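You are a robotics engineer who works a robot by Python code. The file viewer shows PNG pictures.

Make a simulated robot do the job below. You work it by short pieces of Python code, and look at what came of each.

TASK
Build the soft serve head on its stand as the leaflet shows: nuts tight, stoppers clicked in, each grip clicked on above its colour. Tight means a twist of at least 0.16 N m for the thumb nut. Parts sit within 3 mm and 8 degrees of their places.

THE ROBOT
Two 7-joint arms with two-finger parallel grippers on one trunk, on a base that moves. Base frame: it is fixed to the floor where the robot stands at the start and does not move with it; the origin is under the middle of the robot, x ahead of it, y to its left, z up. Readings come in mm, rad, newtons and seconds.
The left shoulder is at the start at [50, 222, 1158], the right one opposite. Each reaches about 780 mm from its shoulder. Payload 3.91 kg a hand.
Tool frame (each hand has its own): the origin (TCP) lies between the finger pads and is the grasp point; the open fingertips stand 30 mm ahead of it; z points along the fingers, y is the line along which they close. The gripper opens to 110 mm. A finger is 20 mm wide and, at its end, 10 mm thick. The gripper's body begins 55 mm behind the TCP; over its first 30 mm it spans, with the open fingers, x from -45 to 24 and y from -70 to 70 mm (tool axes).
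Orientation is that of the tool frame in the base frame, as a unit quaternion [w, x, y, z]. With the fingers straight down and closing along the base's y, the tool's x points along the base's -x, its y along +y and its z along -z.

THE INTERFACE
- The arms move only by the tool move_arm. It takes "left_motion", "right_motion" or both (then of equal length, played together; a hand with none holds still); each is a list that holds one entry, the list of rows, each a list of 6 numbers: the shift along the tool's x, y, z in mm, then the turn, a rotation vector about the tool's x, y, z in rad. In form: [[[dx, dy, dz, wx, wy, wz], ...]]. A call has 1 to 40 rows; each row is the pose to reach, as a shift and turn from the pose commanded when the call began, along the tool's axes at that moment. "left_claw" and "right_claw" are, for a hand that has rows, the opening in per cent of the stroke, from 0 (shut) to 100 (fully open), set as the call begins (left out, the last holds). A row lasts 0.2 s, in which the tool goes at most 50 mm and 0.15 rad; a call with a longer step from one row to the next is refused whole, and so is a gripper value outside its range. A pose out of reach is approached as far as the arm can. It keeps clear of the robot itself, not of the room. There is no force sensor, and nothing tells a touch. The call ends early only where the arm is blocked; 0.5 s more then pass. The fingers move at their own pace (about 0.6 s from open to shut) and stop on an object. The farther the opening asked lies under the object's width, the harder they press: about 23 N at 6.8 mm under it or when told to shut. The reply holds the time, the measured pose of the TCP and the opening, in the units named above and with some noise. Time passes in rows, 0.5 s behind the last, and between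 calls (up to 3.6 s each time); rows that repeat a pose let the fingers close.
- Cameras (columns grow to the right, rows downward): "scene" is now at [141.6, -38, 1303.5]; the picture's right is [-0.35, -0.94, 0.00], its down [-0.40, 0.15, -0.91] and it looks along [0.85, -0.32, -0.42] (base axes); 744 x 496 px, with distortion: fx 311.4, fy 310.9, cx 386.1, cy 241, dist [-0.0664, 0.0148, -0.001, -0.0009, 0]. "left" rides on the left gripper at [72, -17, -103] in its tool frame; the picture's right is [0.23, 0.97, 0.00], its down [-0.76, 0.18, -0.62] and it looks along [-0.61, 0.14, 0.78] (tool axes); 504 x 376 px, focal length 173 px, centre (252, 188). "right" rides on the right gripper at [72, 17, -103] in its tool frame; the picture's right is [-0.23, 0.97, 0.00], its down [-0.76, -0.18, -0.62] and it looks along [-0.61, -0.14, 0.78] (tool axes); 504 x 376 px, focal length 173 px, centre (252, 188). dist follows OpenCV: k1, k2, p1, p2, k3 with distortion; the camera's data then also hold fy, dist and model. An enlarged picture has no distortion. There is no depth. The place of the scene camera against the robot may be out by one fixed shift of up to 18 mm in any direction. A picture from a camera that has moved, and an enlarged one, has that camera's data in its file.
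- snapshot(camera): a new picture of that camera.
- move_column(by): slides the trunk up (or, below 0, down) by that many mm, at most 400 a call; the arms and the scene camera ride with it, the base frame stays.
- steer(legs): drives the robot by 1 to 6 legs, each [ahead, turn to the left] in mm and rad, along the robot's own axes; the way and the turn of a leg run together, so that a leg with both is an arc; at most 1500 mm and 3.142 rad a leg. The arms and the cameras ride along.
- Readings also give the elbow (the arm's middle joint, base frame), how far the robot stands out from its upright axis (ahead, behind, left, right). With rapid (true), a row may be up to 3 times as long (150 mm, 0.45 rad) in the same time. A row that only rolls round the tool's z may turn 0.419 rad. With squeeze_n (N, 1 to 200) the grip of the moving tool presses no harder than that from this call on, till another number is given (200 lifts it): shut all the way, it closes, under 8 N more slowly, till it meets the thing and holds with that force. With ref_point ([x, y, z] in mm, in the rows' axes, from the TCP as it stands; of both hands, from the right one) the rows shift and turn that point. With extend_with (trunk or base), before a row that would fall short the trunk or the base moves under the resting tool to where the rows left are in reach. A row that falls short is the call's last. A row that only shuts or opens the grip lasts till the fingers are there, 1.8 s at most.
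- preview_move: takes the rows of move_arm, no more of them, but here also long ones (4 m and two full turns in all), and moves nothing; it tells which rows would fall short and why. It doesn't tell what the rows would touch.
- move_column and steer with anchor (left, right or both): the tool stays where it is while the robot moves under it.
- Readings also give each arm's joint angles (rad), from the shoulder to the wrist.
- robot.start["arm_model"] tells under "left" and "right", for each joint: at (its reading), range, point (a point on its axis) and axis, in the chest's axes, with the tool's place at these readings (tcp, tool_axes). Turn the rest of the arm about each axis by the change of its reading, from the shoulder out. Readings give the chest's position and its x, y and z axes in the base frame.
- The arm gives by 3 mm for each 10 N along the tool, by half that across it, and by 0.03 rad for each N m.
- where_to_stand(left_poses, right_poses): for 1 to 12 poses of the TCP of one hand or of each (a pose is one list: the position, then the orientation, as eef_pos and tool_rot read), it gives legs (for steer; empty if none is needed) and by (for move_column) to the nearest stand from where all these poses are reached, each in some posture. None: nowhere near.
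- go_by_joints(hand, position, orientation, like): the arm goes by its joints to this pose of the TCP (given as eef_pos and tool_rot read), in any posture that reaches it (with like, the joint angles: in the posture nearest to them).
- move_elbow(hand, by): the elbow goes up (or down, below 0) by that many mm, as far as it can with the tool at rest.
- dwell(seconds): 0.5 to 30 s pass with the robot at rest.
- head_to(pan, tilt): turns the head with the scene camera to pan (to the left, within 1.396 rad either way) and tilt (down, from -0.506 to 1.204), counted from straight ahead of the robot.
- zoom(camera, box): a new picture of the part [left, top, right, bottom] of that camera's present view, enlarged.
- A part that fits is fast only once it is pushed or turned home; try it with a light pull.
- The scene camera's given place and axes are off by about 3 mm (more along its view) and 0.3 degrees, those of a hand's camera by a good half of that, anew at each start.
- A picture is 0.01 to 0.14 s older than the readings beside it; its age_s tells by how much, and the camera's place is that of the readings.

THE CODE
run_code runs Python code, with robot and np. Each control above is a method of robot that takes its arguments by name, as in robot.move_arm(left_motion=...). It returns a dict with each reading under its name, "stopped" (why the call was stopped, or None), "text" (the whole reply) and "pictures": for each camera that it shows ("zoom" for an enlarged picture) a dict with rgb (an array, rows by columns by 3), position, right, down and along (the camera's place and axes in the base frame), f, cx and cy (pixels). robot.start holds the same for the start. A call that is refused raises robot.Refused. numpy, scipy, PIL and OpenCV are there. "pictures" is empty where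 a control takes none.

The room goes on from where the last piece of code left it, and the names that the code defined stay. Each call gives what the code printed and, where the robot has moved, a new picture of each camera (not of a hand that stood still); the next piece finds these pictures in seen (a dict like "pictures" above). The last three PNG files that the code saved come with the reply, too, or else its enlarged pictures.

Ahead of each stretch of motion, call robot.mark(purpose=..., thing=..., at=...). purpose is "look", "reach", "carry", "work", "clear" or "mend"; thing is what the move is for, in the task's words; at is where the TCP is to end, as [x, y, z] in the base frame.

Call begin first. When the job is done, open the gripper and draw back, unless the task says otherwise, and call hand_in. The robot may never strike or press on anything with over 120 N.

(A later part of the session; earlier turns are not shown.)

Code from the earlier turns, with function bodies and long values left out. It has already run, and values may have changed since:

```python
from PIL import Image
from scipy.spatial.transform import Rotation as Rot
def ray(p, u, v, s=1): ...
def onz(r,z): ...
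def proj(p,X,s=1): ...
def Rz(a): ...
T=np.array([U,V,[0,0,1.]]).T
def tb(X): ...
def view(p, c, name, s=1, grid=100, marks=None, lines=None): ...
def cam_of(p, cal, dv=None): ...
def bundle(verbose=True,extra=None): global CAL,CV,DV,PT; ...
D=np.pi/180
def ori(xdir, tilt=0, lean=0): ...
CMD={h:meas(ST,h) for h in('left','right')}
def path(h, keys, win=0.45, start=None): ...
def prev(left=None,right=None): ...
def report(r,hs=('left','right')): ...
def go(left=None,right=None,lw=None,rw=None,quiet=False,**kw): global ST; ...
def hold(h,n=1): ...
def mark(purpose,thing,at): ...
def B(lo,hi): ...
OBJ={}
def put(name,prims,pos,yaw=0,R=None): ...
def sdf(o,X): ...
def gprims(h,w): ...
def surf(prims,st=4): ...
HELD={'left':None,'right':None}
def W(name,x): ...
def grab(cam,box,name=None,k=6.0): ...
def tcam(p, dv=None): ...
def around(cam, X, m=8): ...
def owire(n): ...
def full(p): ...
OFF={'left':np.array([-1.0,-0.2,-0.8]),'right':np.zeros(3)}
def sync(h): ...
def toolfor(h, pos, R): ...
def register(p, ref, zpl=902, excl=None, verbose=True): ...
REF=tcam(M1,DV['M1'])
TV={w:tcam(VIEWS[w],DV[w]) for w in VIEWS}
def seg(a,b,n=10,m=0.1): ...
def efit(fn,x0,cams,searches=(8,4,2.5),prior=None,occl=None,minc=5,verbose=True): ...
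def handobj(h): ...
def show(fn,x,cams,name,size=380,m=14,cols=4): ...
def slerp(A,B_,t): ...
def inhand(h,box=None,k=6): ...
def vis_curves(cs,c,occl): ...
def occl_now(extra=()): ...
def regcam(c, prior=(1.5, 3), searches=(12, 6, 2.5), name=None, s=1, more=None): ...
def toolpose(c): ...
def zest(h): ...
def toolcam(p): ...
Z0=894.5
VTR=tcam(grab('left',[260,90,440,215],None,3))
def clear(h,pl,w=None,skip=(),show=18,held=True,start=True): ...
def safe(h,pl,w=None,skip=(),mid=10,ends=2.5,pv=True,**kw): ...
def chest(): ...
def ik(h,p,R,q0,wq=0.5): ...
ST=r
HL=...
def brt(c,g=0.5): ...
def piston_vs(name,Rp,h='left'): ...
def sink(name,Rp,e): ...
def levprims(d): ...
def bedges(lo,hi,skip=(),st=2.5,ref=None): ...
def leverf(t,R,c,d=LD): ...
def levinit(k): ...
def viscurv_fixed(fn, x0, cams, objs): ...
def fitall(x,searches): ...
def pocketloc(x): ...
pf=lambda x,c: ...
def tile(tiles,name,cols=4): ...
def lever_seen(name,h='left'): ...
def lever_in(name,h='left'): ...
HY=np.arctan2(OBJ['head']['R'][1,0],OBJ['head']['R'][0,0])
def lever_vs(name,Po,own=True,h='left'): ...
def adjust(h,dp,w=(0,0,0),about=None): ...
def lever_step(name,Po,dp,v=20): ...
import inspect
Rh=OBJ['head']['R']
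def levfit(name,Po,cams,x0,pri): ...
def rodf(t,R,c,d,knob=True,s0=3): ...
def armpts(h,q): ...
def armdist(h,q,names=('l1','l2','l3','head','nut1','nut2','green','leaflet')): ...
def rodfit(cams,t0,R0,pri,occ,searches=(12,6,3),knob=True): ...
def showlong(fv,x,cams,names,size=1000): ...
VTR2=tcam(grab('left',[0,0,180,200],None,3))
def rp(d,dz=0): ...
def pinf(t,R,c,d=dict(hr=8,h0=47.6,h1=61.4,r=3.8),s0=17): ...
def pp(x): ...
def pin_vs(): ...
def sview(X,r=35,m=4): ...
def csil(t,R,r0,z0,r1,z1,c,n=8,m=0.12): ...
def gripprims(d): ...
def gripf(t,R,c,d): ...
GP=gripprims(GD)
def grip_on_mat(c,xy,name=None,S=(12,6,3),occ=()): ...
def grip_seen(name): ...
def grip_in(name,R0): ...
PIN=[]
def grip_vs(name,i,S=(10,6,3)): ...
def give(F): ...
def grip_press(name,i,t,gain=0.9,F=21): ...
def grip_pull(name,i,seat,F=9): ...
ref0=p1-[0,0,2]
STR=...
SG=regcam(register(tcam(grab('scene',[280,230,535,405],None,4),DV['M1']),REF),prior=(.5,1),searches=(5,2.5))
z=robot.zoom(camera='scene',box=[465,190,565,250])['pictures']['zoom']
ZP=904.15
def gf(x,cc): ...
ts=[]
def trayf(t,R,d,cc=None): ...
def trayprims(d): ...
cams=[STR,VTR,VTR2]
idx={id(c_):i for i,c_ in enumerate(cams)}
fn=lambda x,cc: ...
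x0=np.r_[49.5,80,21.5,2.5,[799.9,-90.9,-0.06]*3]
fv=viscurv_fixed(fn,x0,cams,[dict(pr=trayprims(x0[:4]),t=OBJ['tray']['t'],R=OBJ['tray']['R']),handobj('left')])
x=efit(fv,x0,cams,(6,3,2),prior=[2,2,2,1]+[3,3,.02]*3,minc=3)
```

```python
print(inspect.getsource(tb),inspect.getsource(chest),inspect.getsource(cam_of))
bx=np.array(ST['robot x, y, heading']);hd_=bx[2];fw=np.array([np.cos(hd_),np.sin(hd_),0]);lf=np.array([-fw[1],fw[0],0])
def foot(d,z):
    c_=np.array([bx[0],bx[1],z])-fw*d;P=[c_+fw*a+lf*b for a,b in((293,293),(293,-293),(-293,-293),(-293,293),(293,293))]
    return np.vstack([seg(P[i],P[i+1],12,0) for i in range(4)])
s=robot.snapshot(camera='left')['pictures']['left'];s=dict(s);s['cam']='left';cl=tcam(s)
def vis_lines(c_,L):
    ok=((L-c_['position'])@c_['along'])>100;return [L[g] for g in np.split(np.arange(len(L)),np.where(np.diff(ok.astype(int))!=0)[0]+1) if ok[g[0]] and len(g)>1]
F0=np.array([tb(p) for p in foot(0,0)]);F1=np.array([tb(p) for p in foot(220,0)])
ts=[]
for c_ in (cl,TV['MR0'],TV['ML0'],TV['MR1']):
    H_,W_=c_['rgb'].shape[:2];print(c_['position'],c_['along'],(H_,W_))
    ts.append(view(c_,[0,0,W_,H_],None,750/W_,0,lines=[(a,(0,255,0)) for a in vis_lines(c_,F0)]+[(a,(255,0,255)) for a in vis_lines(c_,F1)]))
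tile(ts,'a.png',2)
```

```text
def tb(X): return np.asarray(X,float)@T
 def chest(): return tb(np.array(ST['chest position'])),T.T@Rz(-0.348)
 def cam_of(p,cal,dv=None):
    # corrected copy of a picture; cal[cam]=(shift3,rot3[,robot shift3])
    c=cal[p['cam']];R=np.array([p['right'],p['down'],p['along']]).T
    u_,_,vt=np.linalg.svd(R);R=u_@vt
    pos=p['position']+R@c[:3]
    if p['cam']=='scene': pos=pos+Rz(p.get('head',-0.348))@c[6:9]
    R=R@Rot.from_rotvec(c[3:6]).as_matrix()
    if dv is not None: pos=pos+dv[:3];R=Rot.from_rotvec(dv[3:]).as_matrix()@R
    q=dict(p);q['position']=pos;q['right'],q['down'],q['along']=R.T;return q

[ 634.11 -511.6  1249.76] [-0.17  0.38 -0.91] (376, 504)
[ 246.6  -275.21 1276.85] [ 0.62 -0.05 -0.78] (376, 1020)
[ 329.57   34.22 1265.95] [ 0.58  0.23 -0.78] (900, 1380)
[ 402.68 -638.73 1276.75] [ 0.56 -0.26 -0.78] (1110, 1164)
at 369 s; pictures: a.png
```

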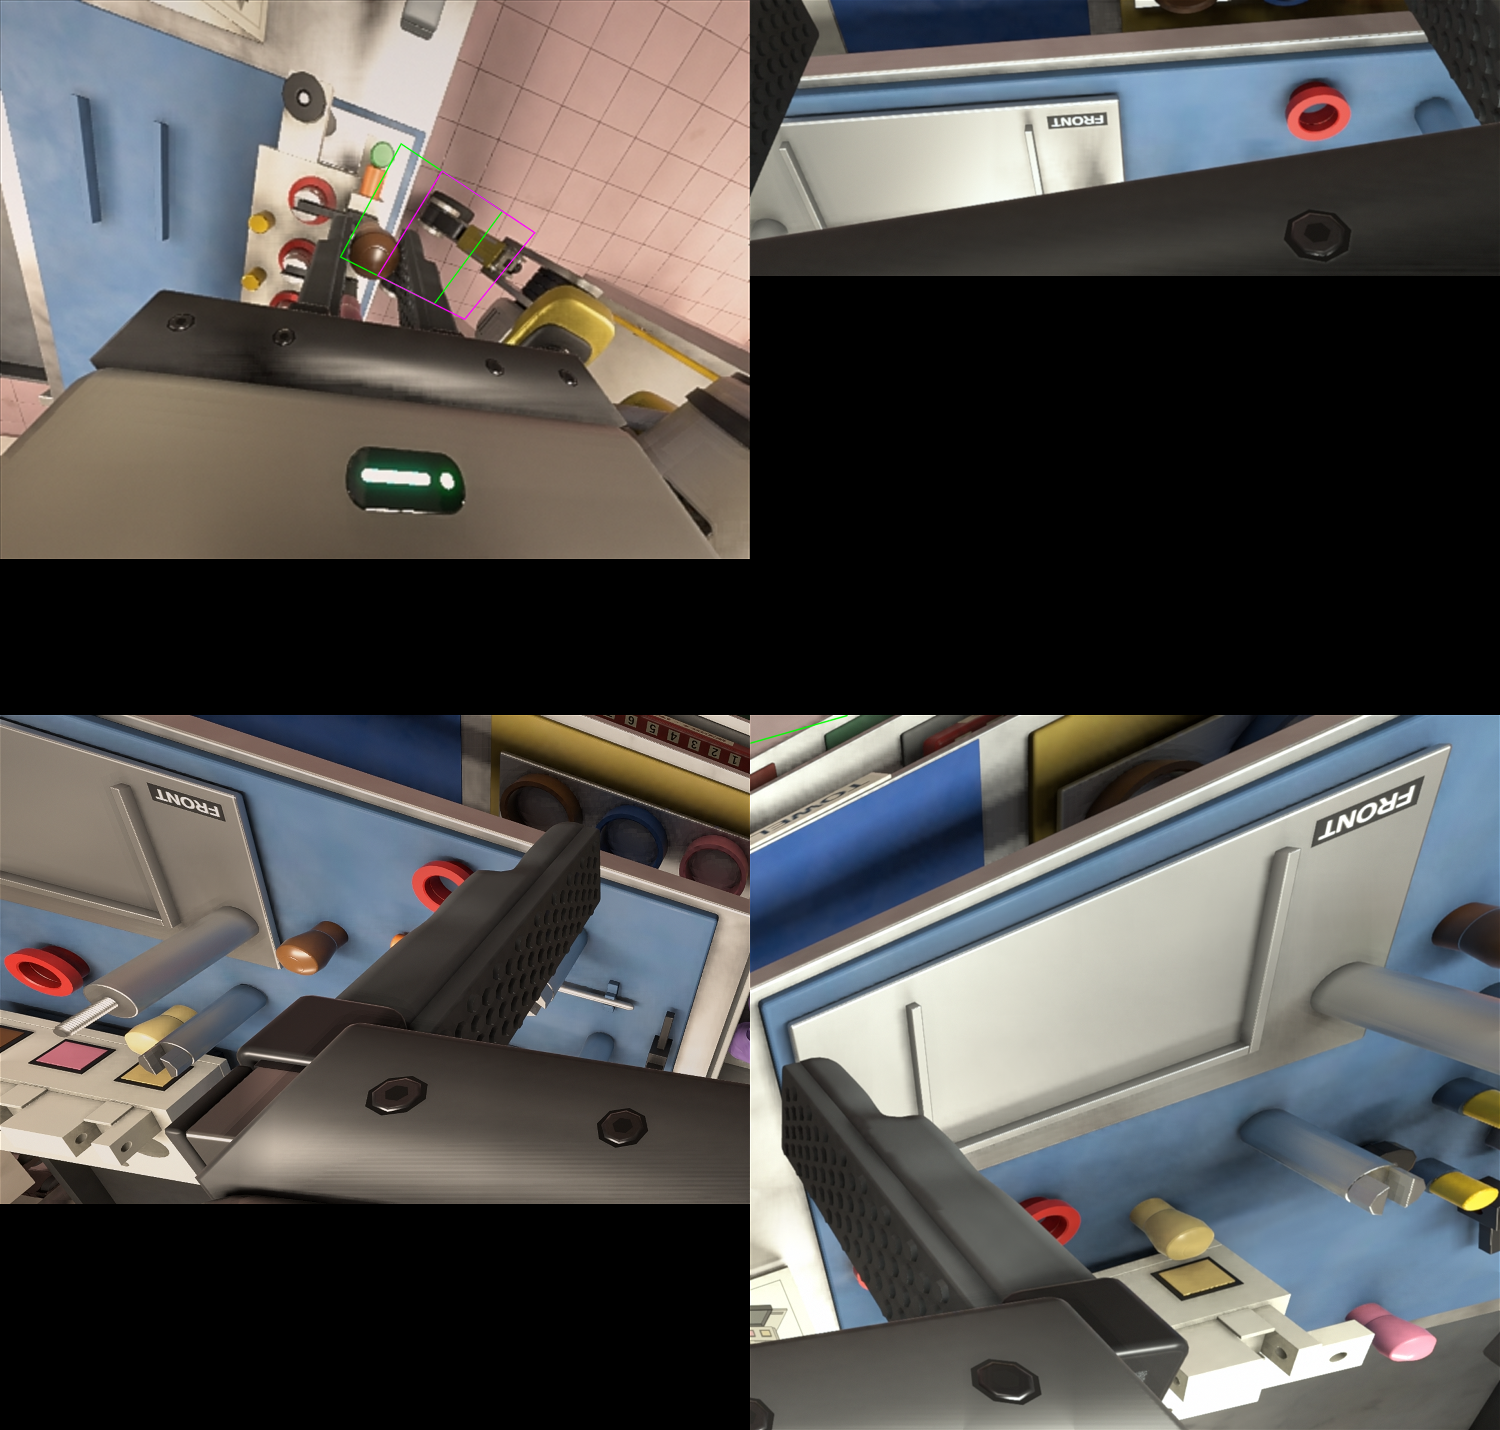

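```python
cz=tcam(grab('left',[270,100,504,290],None,4))
view(cz,full(cz),'a.png',1.2,100,lines=[(a,(0,255,0)) for a in vis_lines(cz,F0)]+[(a,(255,0,255)) for a in vis_lines(cz,F1)]);
print(F1[::12])
```

```text
[[ 393.97  -23.32    0.  ]
 [ 274.68 -597.05    0.  ]
 [-299.05 -477.76    0.  ]
 [-179.76   95.97    0.  ]]
at 369 s; pictures: a.png
```

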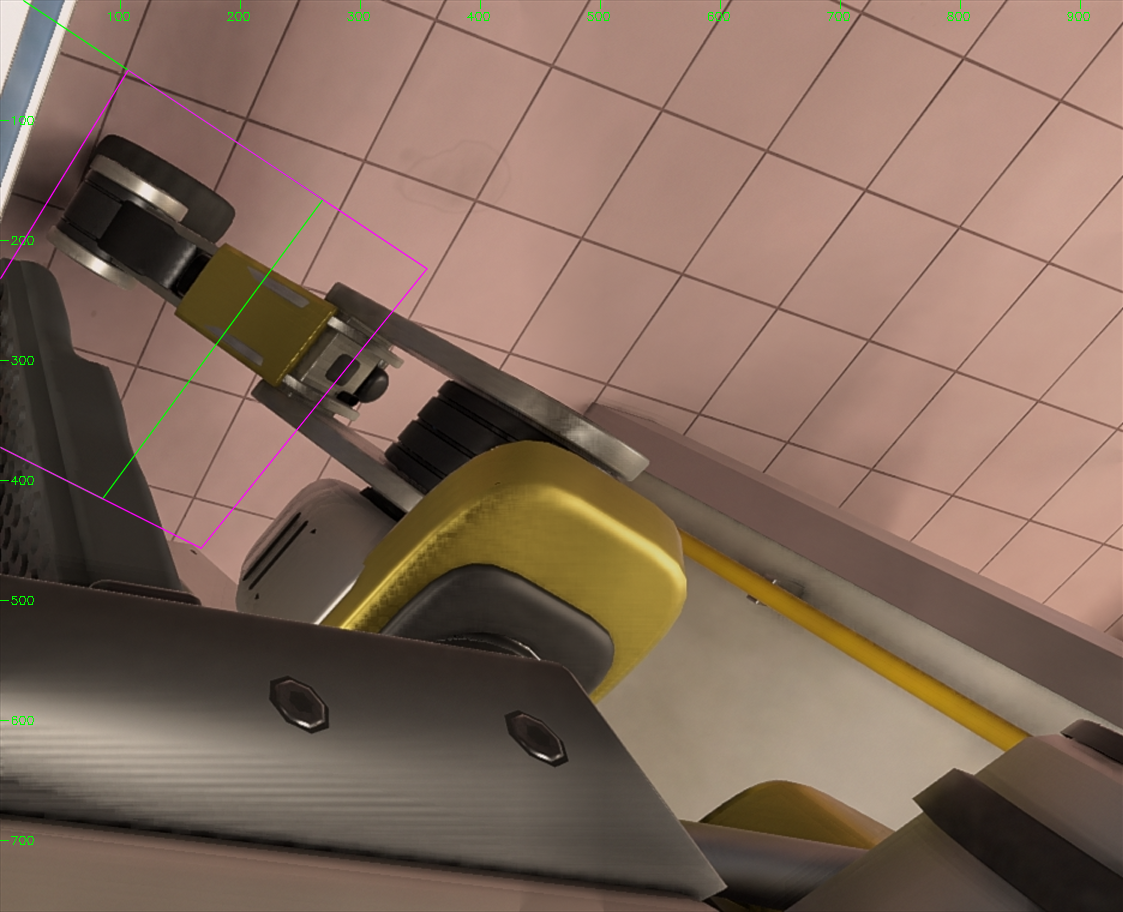

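```python
print(onz(ray(cz,493+cz.get('x0',0)*0,336),0) if False else '')
TD=[49.9,80,21.6,2.5];TP=trayprims(TD)
put('tray',TP,[800.5,-91.3,Z0],-0.058)
pr=OBJ['stand']['pr'][:5]+[B((-89.6,81,0),(17,86,8)),B((-89.6,-86,0),(17,-81,8)),B((11.5,-86,0),(17,86,8))];OBJ['stand']['pr']=pr
print('stand in head frame',Rh.T@(OBJ['stand']['t']-OBJ['head']['t']))
def traygrasp(th,ax,zc):
    Rg=ori(0,th,180);p=np.array([ax,78.75,zc])-Rg@np.array([-10,0,29.6]);return p,Rg   # in the tray's frame
TF=W('head',(-40.3,0.7,ZP-1013))
fing=lambda w:surf([B((-10,w/2,3),(10,w/2+10,29.6)),B((-10,-w/2-10,3),(10,-w/2,29.6))]+gprims('left',w)[4:],1.5)
for th,ax,zc in((55,-22,8.5),(58,-20,8.5),(60,-18,8.5),(62,-16,8.5),(65,-13,8.5)):
    p,Rg=traygrasp(th,ax,zc);out=[]
    X=fing(3)@Rg.T+p;out.append(sdf(dict(pr=[TP[1]],t=np.zeros(3),R=np.eye(3)),X).min())
    for w in(3,22):
        X=(fing(w)@Rg.T+p)@Rh.T+TF+[0,0,2.5];out+=[sdf(OBJ[k],X).min() for k in('head','stand','l1','van')]
    X=(fing(22)@Rg.T+p)@OBJ['tray']['R'].T+OBJ['tray']['t'];out+=[sdf(OBJ['bin'],X).min(),X[:,2][(X@OBJ['tray']['R'])[:,0]<(OBJ['tray']['t']@OBJ['tray']['R'])[0]-60].min()-Z0]
    print(th,np.round(out,1))
p_,Rg_=traygrasp(60,-18,8.5)
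def tpose(t,R): return t+R@p_,R@Rg_
fwT=tb(fw)
for d in(120,170,220):
    q=np.array(ST['left_joint angles']);print('back',d)
    for nm,(p,R) in (('via',(np.array([650,-150,1100]),ori(-30,40,150))),('pick',tpose(OBJ['tray']['t'],OBJ['tray']['R'])),('mid',tpose(np.array([620,-200,950]),Rh)),('front',tpose(TF+Rh@[-108,0,8],Rh)),('home',tpose(TF,Rh))):
        q,e=ik('left',p+fwT*d,R,q,0.1);P=armpts('left',q)-fwT*d;w=P[5]-(np.array([263,-295,0])-fwT*d)
        print(nm,p.round(),np.round(q,2),round(e,1),'elbow',P[3].round(),'wrist',P[5].round(),'ahead',round(w@fwT))
```

```text
stand in head frame [  -1.09    0.68 -108.85]
55 [ 3.8  2.5  3.  20.3 20.   2.5  4.7 20.3 20.   9.3 28.4]
58 [ 3.5  3.4  3.  26.  25.6  3.4  4.7 26.  25.6  8.8 23.6]
60 [ 3.4  3.7  3.  29.3 29.   3.7  4.7 29.3 29.   8.4 20.5]
62 [ 3.2  4.1  3.  32.6 32.5  4.1  4.7 32.6 32.5  8.  17.3]
65 [ 2.7  4.9  3.  37.5 37.8  4.9  4.7 37.5 37.8  7.2 12.5]
back 120
via [ 650 -150 1100] [ 1.91  1.17 -1.63  2.14 -1.78  1.17  0.74] 0.0 elbow [ 422.  169. 1202.] wrist [ 544.  -89. 1246.] ahead 353
pick [766. -10. 926.] [ 0.53  1.14 -0.75  1.82 -2.84  0.79  1.08] 0.0 elbow [ 377.  178. 1048.] wrist [ 602.   -1. 1021.] ahead 392
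mid [ 581. -122.  982.] [ 1.95  0.85 -2.42  2.49 -2.84  1.54  2.16] 22.5 elbow [ 479.  105. 1221.] wrist [ 435. -137. 1070.] ahead 256
front [ 496. -337.  944.] [ 1.64 -0.08 -2.07  2.16 -2.42  1.99  2.5 ] 0.0 elbow [ 522. -165. 1168.] wrist [ 331. -339. 1038.] ahead 196
home [ 604. -336.  936.] [ 1.71  0.09 -2.15  1.96 -2.53  1.65  2.31] 0.0 elbow [ 534. -115. 1189.] wrist [ 439. -338. 1031.] ahead 301
back 170
via [ 650 -150 1100] [ 1.89  1.05 -1.66  1.94 -1.76  1.11  0.65] 0.0 elbow [ 398.  157. 1208.] wrist [ 544.  -89. 1246.] ahead 403
pick [766. -10. 926.] [ 1.25  1.11 -1.59  1.61 -2.83  0.65  1.38] 0.0 elbow [ 386.  168. 1110.] wrist [ 602.   -1. 1021.] ahead 442
mid [ 581. -122.  982.] [ 1.96  0.9  -2.38  2.41 -2.84  1.41  2.06] 0.0 elbow [ 421.  128. 1219.] wrist [ 416. -123. 1077.] ahead 285
front [ 496. -337.  944.] [ 1.59  0.04 -2.02  2.05 -2.55  1.89  2.3 ] 0.0 elbow [ 483. -123. 1156.] wrist [ 331. -339. 1038.] ahead 246
home [ 604. -336.  936.] [ 1.63  0.16 -2.07  1.79 -2.61  1.55  2.13] 0.0 elbow [ 489.  -88. 1166.] wrist [ 439. -338. 1031.] ahead 351
back 220
via [ 650 -150 1100] [ 1.88  0.93 -1.69  1.72 -1.71  1.05  0.55] 0.0 elbow [ 372.  140. 1214.] wrist [ 544.  -89. 1246.] ahead 453
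pick [766. -10. 926.] [ 1.24  0.96 -1.53  1.36 -2.72  0.58  1.23] 0.0 elbow [ 366.  146. 1099.] wrist [ 602.   -1. 1021.] ahead 492
mid [ 581. -122.  982.] [ 1.6   0.98 -1.92  2.23 -2.84  1.37  1.76] 0.0 elbow [ 370.  150. 1157.] wrist [ 416. -123. 1077.] ahead 335
front [ 496. -337.  944.] [ 1.39  0.16 -1.82  1.92 -2.78  1.85  1.98] 0.0 elbow [ 435.  -76. 1100.] wrist [ 331. -339. 1038.] ahead 296
home [ 604. -336.  936.] [ 1.42  0.22 -1.81  1.61 -2.78  1.5   1.84] 0.0 elbow [ 438.  -60. 1109.] wrist [ 439. -338. 1031.] ahead 401
at 369 s; pictures: none, as the robot has not moved
```

```python
put('brown',GP,PIN[2]-[0,0,13]);HELD['left']=None;OFF['left']=np.zeros(3)
c,Rc=CMD['left']
pl=path('left',[(c+[0,0,-2.5],None,10),(c+[0,6,55],None,130)])
clear('left',pl[2:],42)
mark('clear','brown grip',pl[-1][0])
go(pl,lw=42)
def landmarks(r):
    P=[r['left_eef_pos'],r['right_eef_pos'],r['chest position'],r['left_elbow'],r['right_elbow'],list(r['robot x, y, heading'][:2])+[0]]
    for cam in('left','right','scene'): P.append(np.mean([robot.snapshot(camera=cam)['pictures'][cam]['position'] for _ in range(3)],0))
    return np.array([tb(p) for p in P])
LM0=landmarks(ST);h0=ST['robot x, y, heading'][2]
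for h in('left','right'):
    clear(h,[(CMD[h][0]-fwT*d,CMD[h][1]) for d in(0,110,220)],skip=('otherhand',),show=40)
pgT,RgT=tpose(OBJ['tray']['t'],OBJ['tray']['R'])
mark('reach','drip tray',pgT)
r=robot.steer(legs=[[-220,0]]);ST=r;print(r['text'][-600:]);LM1=landmarks(ST)
A=LM0[:,:2]-LM0[:,:2].mean(0);B_=LM1[:,:2]-LM1[:,:2].mean(0);dh=np.arctan2((A[:,0]*B_[:,1]-A[:,1]*B_[:,0]).sum(),(A*B_).sum())
tr=LM1.mean(0)-Rz(dh)@LM0.mean(0);tr[2]=0;print('dh',dh,ST['robot x, y, heading'][2]-h0,'res',LM1-(LM0@Rz(dh).T+tr))
```

```text
clear left 4 rows; brown 7.0@0[-8, -21, 30]
left tcp [ 615.26 -462.11 1187.4 ] off [-0.03  0.89 -0.26] rot off mrad [2.05 5.69 1.91] w 42.3 q [2.091, 0.101, -1.475, 1.456, -1.108, 1.511, 0.157] elbow [ 615. -133. 1307.]
t 370.9 chest [220.5, -329.4, 1158.3] stopped None
clear left 3 rows; brown 31.2@1[-8, -21, 30]
clear right 3 rows; 
.3
left_joint angles: [2.089, 0.099, -1.475, 1.457, -1.108, 1.511, 0.157]
left_elbow: [378.4, -138.6, 1308.2]
right_eef_pos: [321.4, -623.1, 1048.3]
right_tool_rot: [-0.704, 0.707, -0.045, 0.045]
right_width: 0.0
right_joint angles: [1.187, 1.141, -1.4, 1.41, -0.12, 1.52, -0.201]
right_elbow: [18.8, -768.4, 1108.9]
trunk travel left (down, up): [-401.0, 82.0]
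robot x, y, heading: [6.8, -256.2, -0.348]
stands out: [541.0, 293.0, 293.0, 544.0]
chest position: [8.0, -253.5, 1159.2]
chest axes: [[0.9414, -0.3373, 0.0002], [0.3373, 0.9414, 0.0], [-0.0002, 0.0001, 1.0]]
head pan, tilt: [-0.099, 0.7]
dh 0.006186761538975344 -0.0040000000000000036 res [[-0.8  -0.02  0.1 ]
 [ 0.67  0.38 -0.1 ]
 [-0.41 -0.56  0.9 ]
 [ 0.4   0.17  0.9 ]
 [ 1.19  5.18 -2.6 ]
 [-0.06 -3.73  0.  ]
 [ 1.39  0.3   1.1 ]
 [-2.17 -1.61 -0.6 ]
 [-0.22 -0.11  0.1 ]]
at 373 s; pictures: scene, right, left
```

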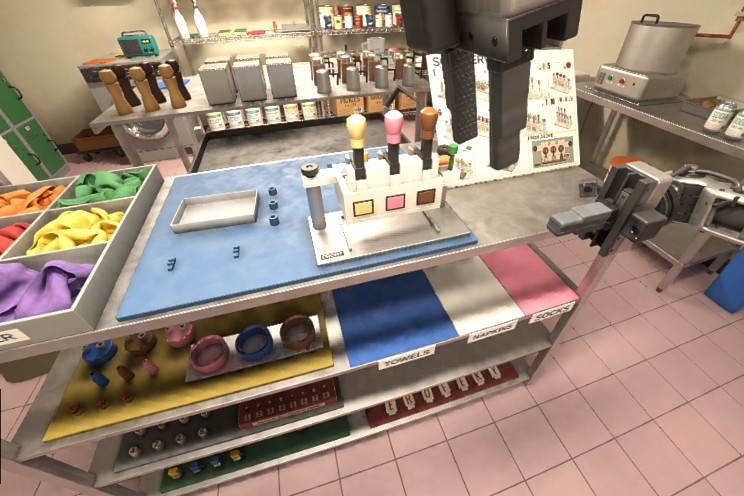

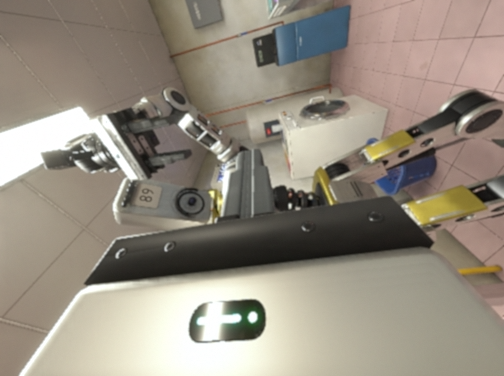

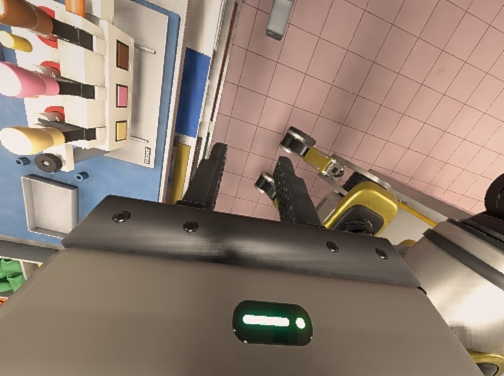

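```python
dh=0.004;ii=[0,1,2,3,6,7,8];tr=(LM1[ii]-LM0[ii]@Rz(dh).T).mean(0);tr[2]=0
for h in('left','right'): CMD[h]=(Rz(dh)@CMD[h][0]+tr,Rz(dh)@CMD[h][1])
report(ST)
def chest(): return tb(np.array(ST['chest position'])),T.T@Rz(-0.344)
def sreg(box,k=6):
    p=grab('scene',box,None,k);p['head']=-0.344
    return regcam(tcam(p,DV['M1']),prior=(2,3),searches=(14,7,2.5))
SG2=sreg([300,105,470,270]);view(SG2,full(SG2),'a.png',1,0,lines=vis_curves([a@Rh.T+OBJ['head']['t'] for a in HL]+owire('stand'),SG2,occl_now()))
c,Rc=CMD['left']
pre=pgT-RgT[:,2]*30+[0,0,22]
plT=path('left',[(np.array([500,-300,1150]),slerp(Rc,RgT,0.35),230),(np.array([660,-70,1040]),slerp(Rc,RgT,0.9),230),(pre,RgT,170)])
clear('left',plT+[(pgT,RgT)],22,show=40)
sav=HELD['left'];HELD['left']=('tray',Rg_.T,-Rg_.T@p_)
def tkeys(ks): return [tpose(np.array(t,float),R)+(v,) for t,R,v in ks]
t0=OBJ['tray']['t'];R0=OBJ['tray']['R'];FR=TF+Rh@[-107,0,4]
plC=path('left',tkeys([(t0+[-4,0,32],R0,70),([650,-150,935],Rh,170),([550,-270,932],Rh,170),(FR+[-10,6,14],Rh,170),(FR,Rh,50)]),start=(pgT,RgT))
plS=path('left',tkeys([(TF+[0,0,2.5],Rh,60)]),start=plC[-1])
clear('left',plC,3,show=40);HELD['left']=sav
print(len(plT),len(plC),len(plS))
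prev(left=plT[1::2]+[(pgT,RgT)]+plC[1::2]+plC[-1:]+plS[1::3]+plS[-1:]);
```

```text
left tcp [ 394.92 -413.67 1187.5 ] off [-0.63  1.22 -0.16] rot off mrad [1.02 2.06 4.05] w 42.3 q [2.089, 0.099, -1.475, 1.457, -1.108, 1.511, 0.157] elbow [ 394.  -85. 1308.]
right tcp [ 404.63 -572.56 1048.3 ] off [ 1.26  0.13 -0.61] rot off mrad [-4.23 -0.32 -1.06] w 0.0 q [1.187, 1.141, -1.4, 1.41, -0.12, 1.52, -0.201] elbow [ 125. -758. 1109.]
t 372.9 chest [8.0, -253.5, 1159.2] stopped None
efit [ 0.29 -0.38  0.3   0.53  0.89 -1.07] n [212] inl 0.93
clear left 18 rows; tray 3.6@17[-10, 16, -1]; bin 8.4@17[-45, -70, -96]; table 10.0@17[-8, 11, 30]
clear left 20 rows; tray>head 1.3@12[35, 159, 82]; tray>table 2.8@0[-33, 159, 6]; tray>stand 3.6@19[14, 159, 87]; bin 8.8@0[-45, -70, -92]; table 13.3@0[-8, 2, 30]; tray>hgreen 19.3@5[-11, 159, 46]; tray>hst2 19.7@4[11, 159, 82]; tray>hst1 20.0@0[17, 159, 93]
17 20 12
preview 25 rows: every row is in reach
at 373 s; pictures: scene, a.png
```

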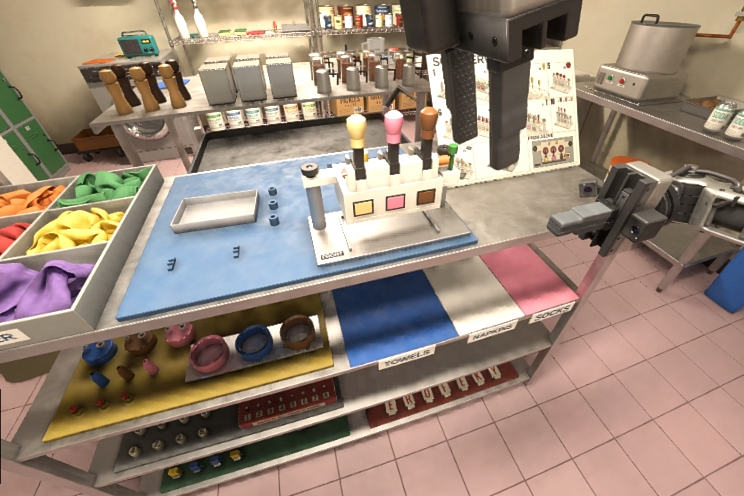

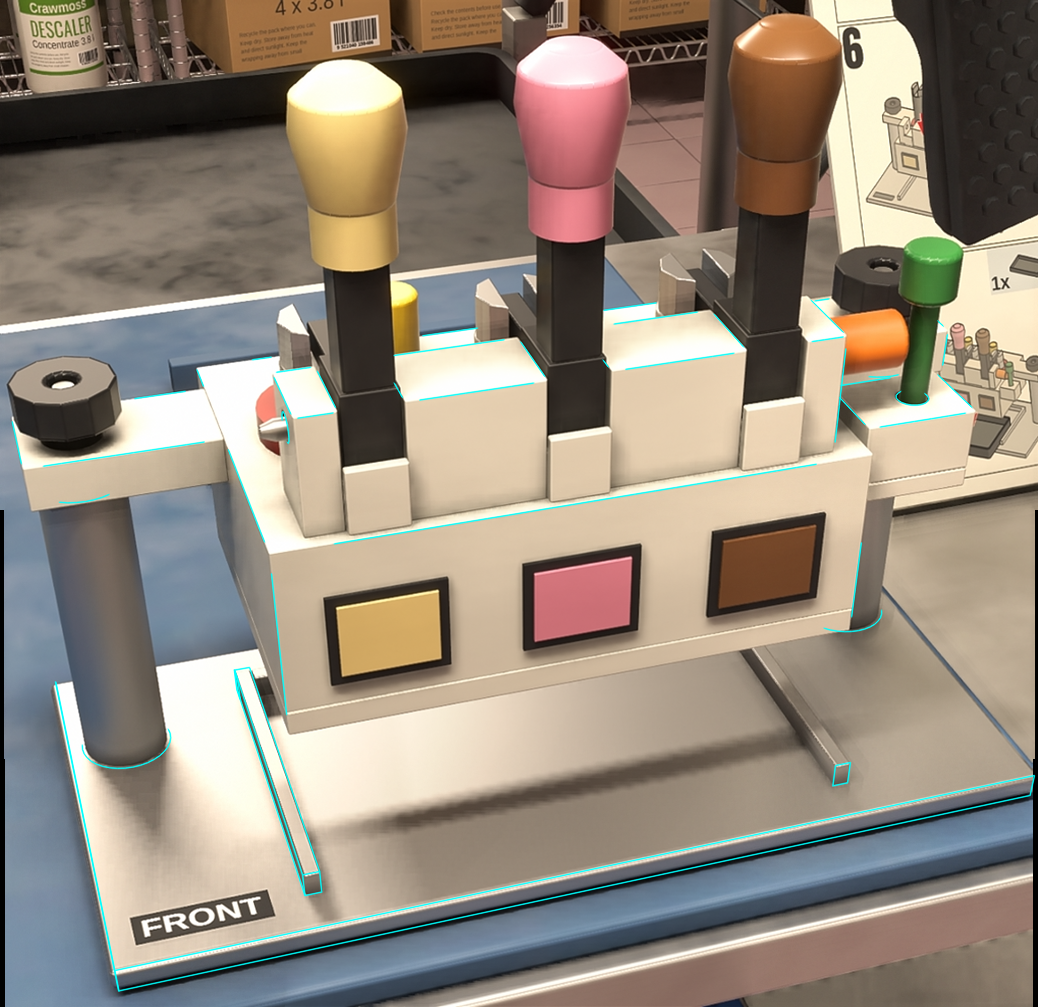

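```python
safe('left',plT,22,ends=8,mid=10)
mark('reach','drip tray',pgT)
go(plT,lw=22)
def tray_fit(cams,t0,R0,pri,S=(8,4,2),occ=(),about=None):
    a=t0 if about is None else about
    def pose_(x): Rw=Rot.from_rotvec(x[3:]).as_matrix();return a+x[:3]+Rw@(t0-a),Rw@R0
    fn=lambda x,cc:trayf(*pose_(x),[49.8,80,21.4,2.25])
    fv=viscurv_fixed(fn,np.zeros(6),cams,[dict(pr=TP,t=t0,R=R0),handobj('left')]+list(occ))
    x=efit(fv,np.zeros(6),cams,S,prior=pri,minc=3);return pose_(x),fv,x
def tbox(t,R): return [t+R@[a,b,z] for a in(-52,52) for b in(-82,82) for z in(0,23)]
o=OBJ['tray'];cl=tcam(grab('left',around('left',tbox(o['t'],o['R']),4),None,3))
fn=lambda x,cc:trayf(np.array([x[0],x[1],Z0]),Rz(x[2]),[49.8,80,21.4,2.25]);x0=np.array([800.5,-91.3,-0.058])
fv=viscurv_fixed(fn,x0,[cl],['tray',handobj('left')]);x=efit(fv,x0,[cl],(10,5,2),minc=3);view(cl,full(cl),'a.png',1.2,0,lines=fv(x,cl))
p,R=toolpose(cl);pw,Rw=tpose(np.array([x[0],x[1],Z0]),Rz(x[2]));dT=pw-p;wT=Rot.from_matrix(Rw@R.T).as_rotvec()
print('hand by cam',p-CMD['left'][0],'to go',dT,'planned',pgT-CMD['left'][0],'turn mrad',wT*1e3)
```

```text
clear left 17 rows; 
left tcp [740.98  -5.29 962.3 ] off [ 0.42  3.65 -1.16] rot off mrad [ 3.61 -0.42  2.52] w 21.9 q [1.522, 1.031, -1.834, 1.518, -2.677, 0.625, 1.361] elbow [ 355.  162. 1143.]
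t 377.3 chest [7.7, -253.4, 1159.1] stopped None
efit [796.82 -93.13  -0.06] n [217] inl 0.56
hand by cam [-1.61  1.92 -0.66] to go [ 24.13  -5.15 -36.34] planned [ 25.94  -1.51 -37.  ] turn mrad [-5.91 -2.54 -5.07]
at 377 s; pictures: scene, left, a.png
```

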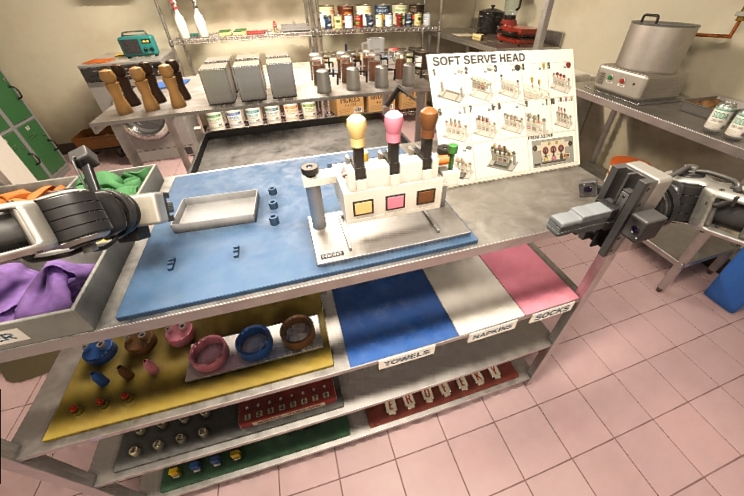

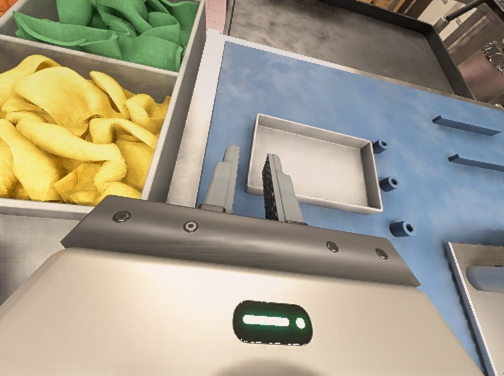

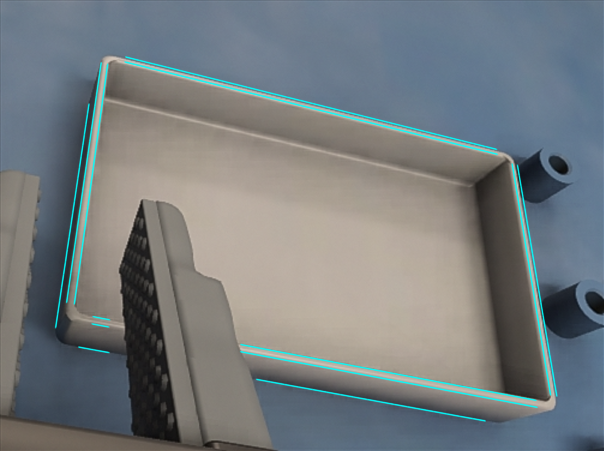

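```python
cl=tcam(grab('left',around('left',tbox(o['t'],o['R']),4),None,6))
for t0 in([798.5,-92.5,Z0-2],[800,-92,Z0]):
    (t,R_),fv,x=tray_fit([cl],np.array(t0),Rz(-0.06),[3,3,3,.006,.006,.01],S=(14,7,3,2));print(t,Rot.from_matrix(R_).as_rotvec())
    p,R=toolpose(cl);pw,Rw=tpose(t,R_);dT=pw-p;wT=Rot.from_matrix(Rw@R.T).as_rotvec();print('to go',dT,'turn mrad',wT*1e3)
view(cl,full(cl),'a.png',1.2,0,lines=fv(x,cl));OFF['left']=zest('left')-CMD['left'][0]
```

```text
efit [-1.33 -0.92  0.72  0.    0.    0.  ] n [226] inl 0.81
[797.17 -93.42 893.22] [ 0.    0.   -0.06]
to go [ 24.37  -5.51 -37.55] turn mrad [-5.09 -2.54 -3.66]
efit [-0.94 -1.47 -0.88  0.    0.   -0.  ] n [172] inl 0.73
[799.06 -93.47 893.62] [ 0.    0.   -0.06]
to go [ 26.4   -5.58 -36.96] turn mrad [-4.35  1.38 -3.87]
off by reading [ 0.42  3.65 -1.16] cam [-1.24  1.94 -0.46] fk [-0.32  2.76  0.37]
at 377 s; pictures: a.png
```

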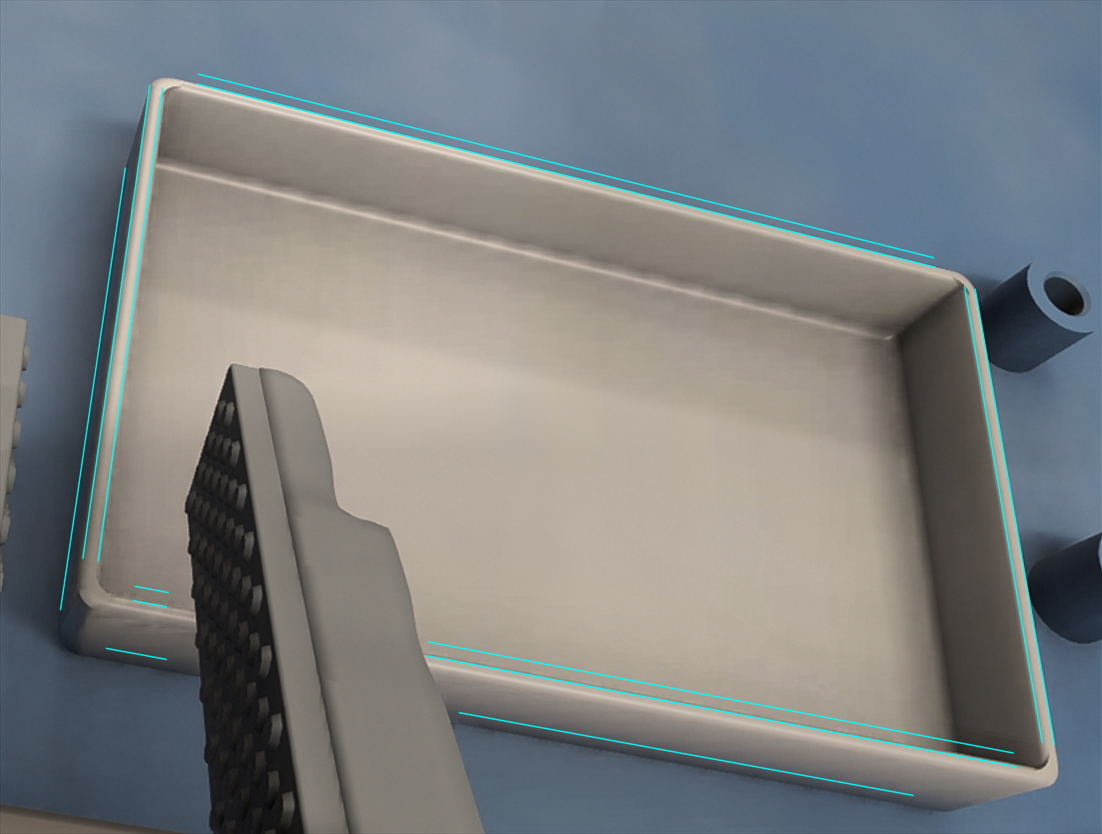

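```python
c,Rc=CMD['left'];dT=np.array([24.6,-5.2,-37.2]);R1=Rot.from_rotvec([-.004,-.002,-.003]).as_matrix()@Rc
mark('reach','drip tray',c+dT)
pl=path('left',[(c+dT*[0.8,1,0.6],R1,90),(c+dT,R1,50)])
go(pl,quiet=True);go(hold('left',1),lw=0)
def tray_in(Rr,tr,pri=[2,1,2,.01,.01,.01],S=(10,5,2.5),name='a.png'):
    pts=np.array(tbox(tr,Rr));s=robot.snapshot(camera='left')['pictures']['left'];s=dict(s);s['cam']='left';uv=proj(toolcam(s),pts)
    box=[max(0,uv[:,0].min()-4),max(0,uv[:,1].min()-4),min(504,uv[:,0].max()+4),min(376,uv[:,1].max()+4)]
    ih=inhand('left',box,5);ih.pop('st',None);hd=dict(pr=gprims('left',ST['left_width'])[:10],t=np.zeros(3),R=np.eye(3))
    (t,R),fv,x=tray_fit([ih],tr,Rr,pri,S,occ=[lambda c:hd],about=np.array([0,0,22.]));view(ih,full(ih),name,1.0,0,lines=fv(x,ih))
    print('shift in tray axes',Rr.T@x[:3],'turn deg',Rr.T@x[3:]/D);return t,R
t,R=tray_in(Rg_.T,-Rg_.T@p_)
```

```text
left tcp [763.79 -10.98 926.2 ] off [-1.37  3.16 -0.06] rot off mrad [0.62 3.04 1.43] w 2.2 q [1.445, 0.925, -1.843, 1.342, -2.735, 0.534, 1.433] elbow [ 371.  141. 1127.]
t 379.4 chest [7.7, -253.3, 1158.7] stopped None
efit [-0.18 -0.09  0.89  0.    0.    0.  ] n [192] inl 0.78
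shift in tray axes [ 0.68  0.09 -0.6 ] turn deg [ 0.07 -0.06  0.06]
at 379 s; pictures: scene, left, a.png
```

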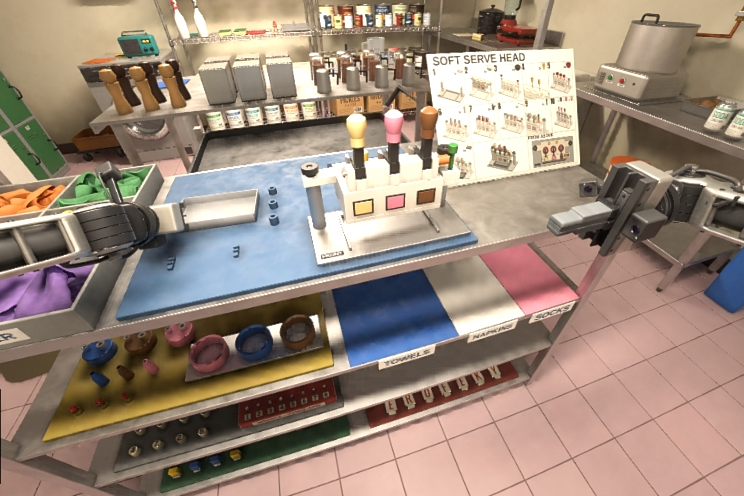

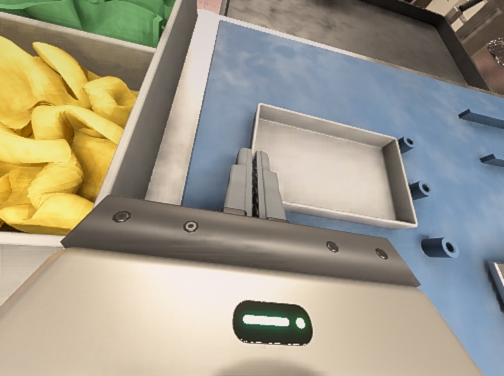

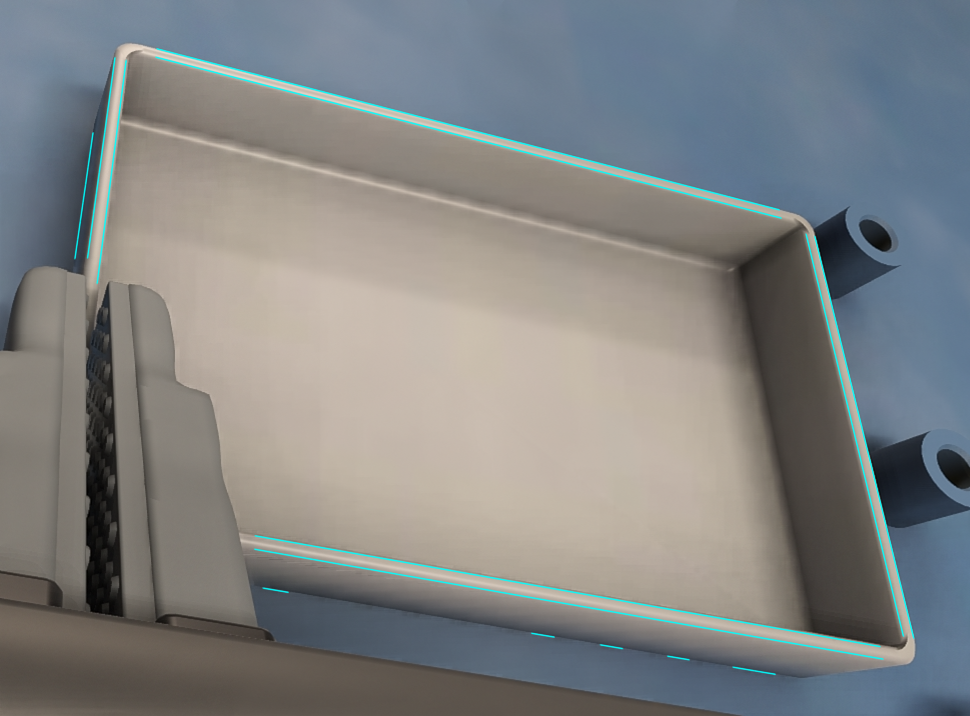

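```python
HELD['left']=('tray',R,t);OFF['left']=np.array([-1.0,2.5,0]);sync('left');c,Rc=CMD['left']
mark('carry','drip tray',tpose(TF,Rh)[0])
go(path('left',[(c+[-3,0,28],Rc,55)]))
t,R=tray_in(R,t,pri=[1,1,1,.05,.05,.05],S=(24,12,5,2.5))
p=grab('scene',[150,150,290,245],None,6);view(p,full(p),'b.png',1.2,0);
```

```text
left tcp [760.22 -11.48 954.7 ] off [-1.94  2.66  0.44] rot off mrad [4.98 5.94 1.77] w 2.2 q [1.513, 0.956, -1.848, 1.401, -2.644, 0.574, 1.349] elbow [ 367.  149. 1144.]
t 380.7 chest [7.7, -253.3, 1158.7] stopped None
efit [ 0.3   0.01  0.91 -0.01 -0.01  0.  ] n [183] inl 0.73
shift in tray axes [ 0.94 -0.02 -0.2 ] turn deg [-0.19  0.6  -0.73]
at 381 s; pictures: scene, left, a.png, b.png
```

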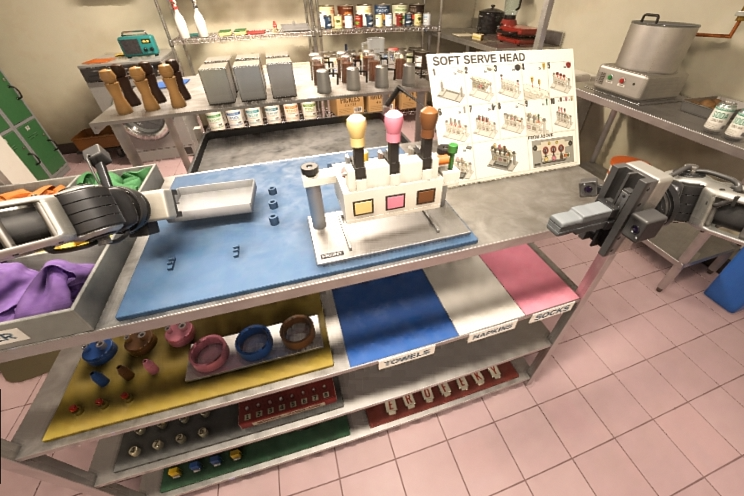

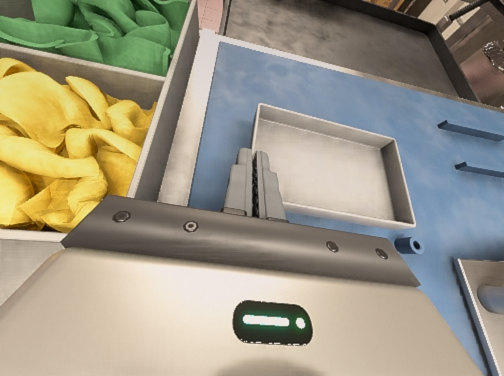

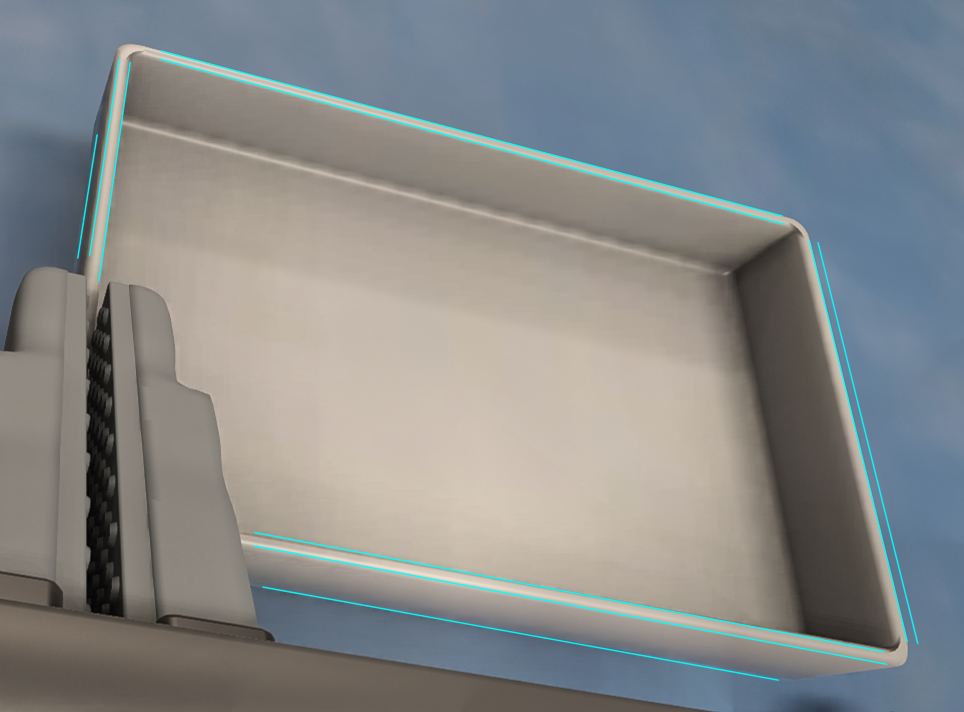

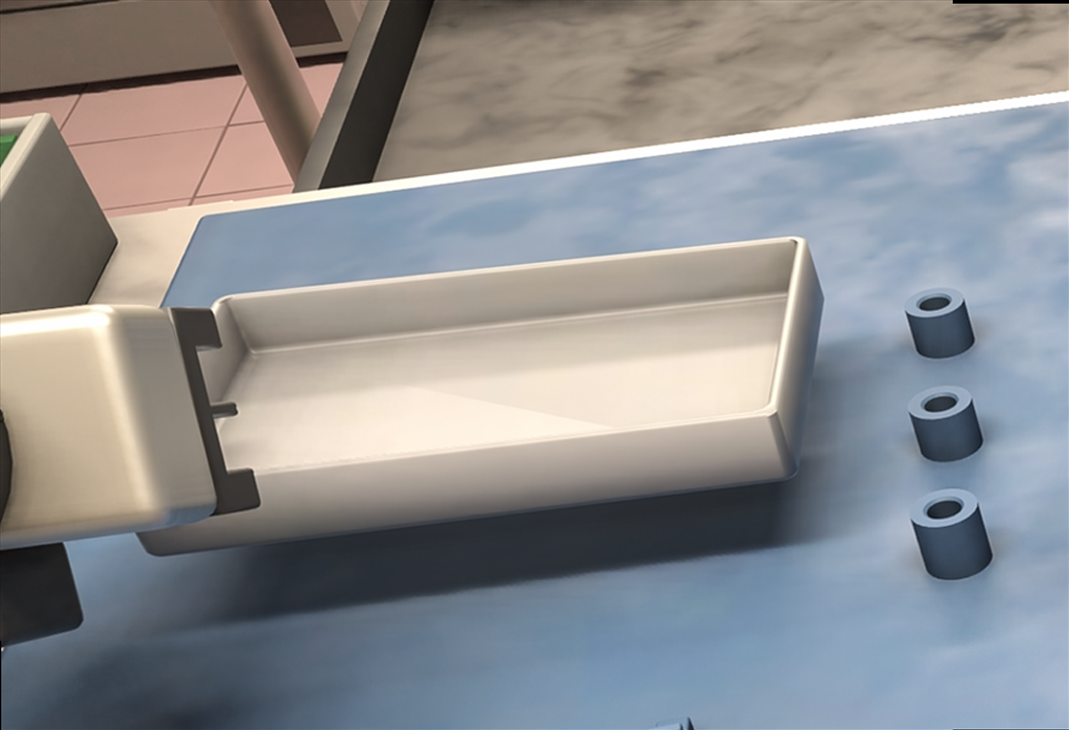

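```python
_,R0h,t0h=HELD['left'];ab=np.array([0,0,22.]);Rw=Rot.from_rotvec(R0h[:,0]*0.017).as_matrix()
t,R=tray_in(Rw@R0h,ab+Rw@(t0h-ab),pri=[.5,.5,.5,.01,.01,.01],S=(5,3,2))
HELD['left']=('tray',R,t);sync('left');print(OBJ['tray']['t'],Rot.from_matrix(OBJ['tray']['R']).as_rotvec())
OFF['left']=np.array([-0.5,1.0,0])
Rl=Rh@Rot.from_rotvec([-0.004,-0.005,0]).as_matrix()
def tkeys(ks): return [toolfor('left',np.array(t_,float),R_)+(v,) for t_,R_,v in ks]
FR=TF+Rh@[-106,0,4.5]
plC=path('left',tkeys([([760,-100,934],Rl,110),([630,-135,936],Rl,170),([530,-240,932],Rl,170),(FR+[-12,8,12],Rl,170),(FR,Rl,50)]))
safe('left',plC,3,ends=2.5,mid=8)
```

```text
efit [-0.29  0.06  0.37 -0.    0.   -0.01] n [190] inl 0.83
shift in tray axes [ 0.18 -0.07 -0.43] turn deg [-0.45 -0.22  0.01]
[796.05 -92.52 920.94] [ 0.01 -0.01 -0.06]
clear left 20 rows; tray>stand 4.3@19[12, -2, 86]; tray>table 13.3@19[4, -2, 73]; tray>head 16.4@11[34, 159, 84]; bin 17.7@0[-45, -70, -55]
Traceback (most recent call last):
  File "code191", line 9, in <module>
    safe('left',plC,3,ends=2.5,mid=8)
    ~~~~^^^^^^^^^^^^^^^^^^^^^^^^^^^^^
  File "code80", line 28, in safe
    r=robot.preview_move(**{h+'_motion':[rows(h,pl)]});assert 'every row is in reach' in r['text'],r['text']
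                                                              ^^^^^^^^^^^^^^^^^^^^^^^^^^^^^^^^^^^^
AssertionError: left hand would fall short: row 7, 8 (row 7: joint 5 at its end (1 is at the shoulder); short by 12.0 mm and 0.017 rad; another posture of the arm reaches the last pose; with extend_with the robot looks for a place from which the rows are in reach)
at 381 s; pictures: scene, a.png
```

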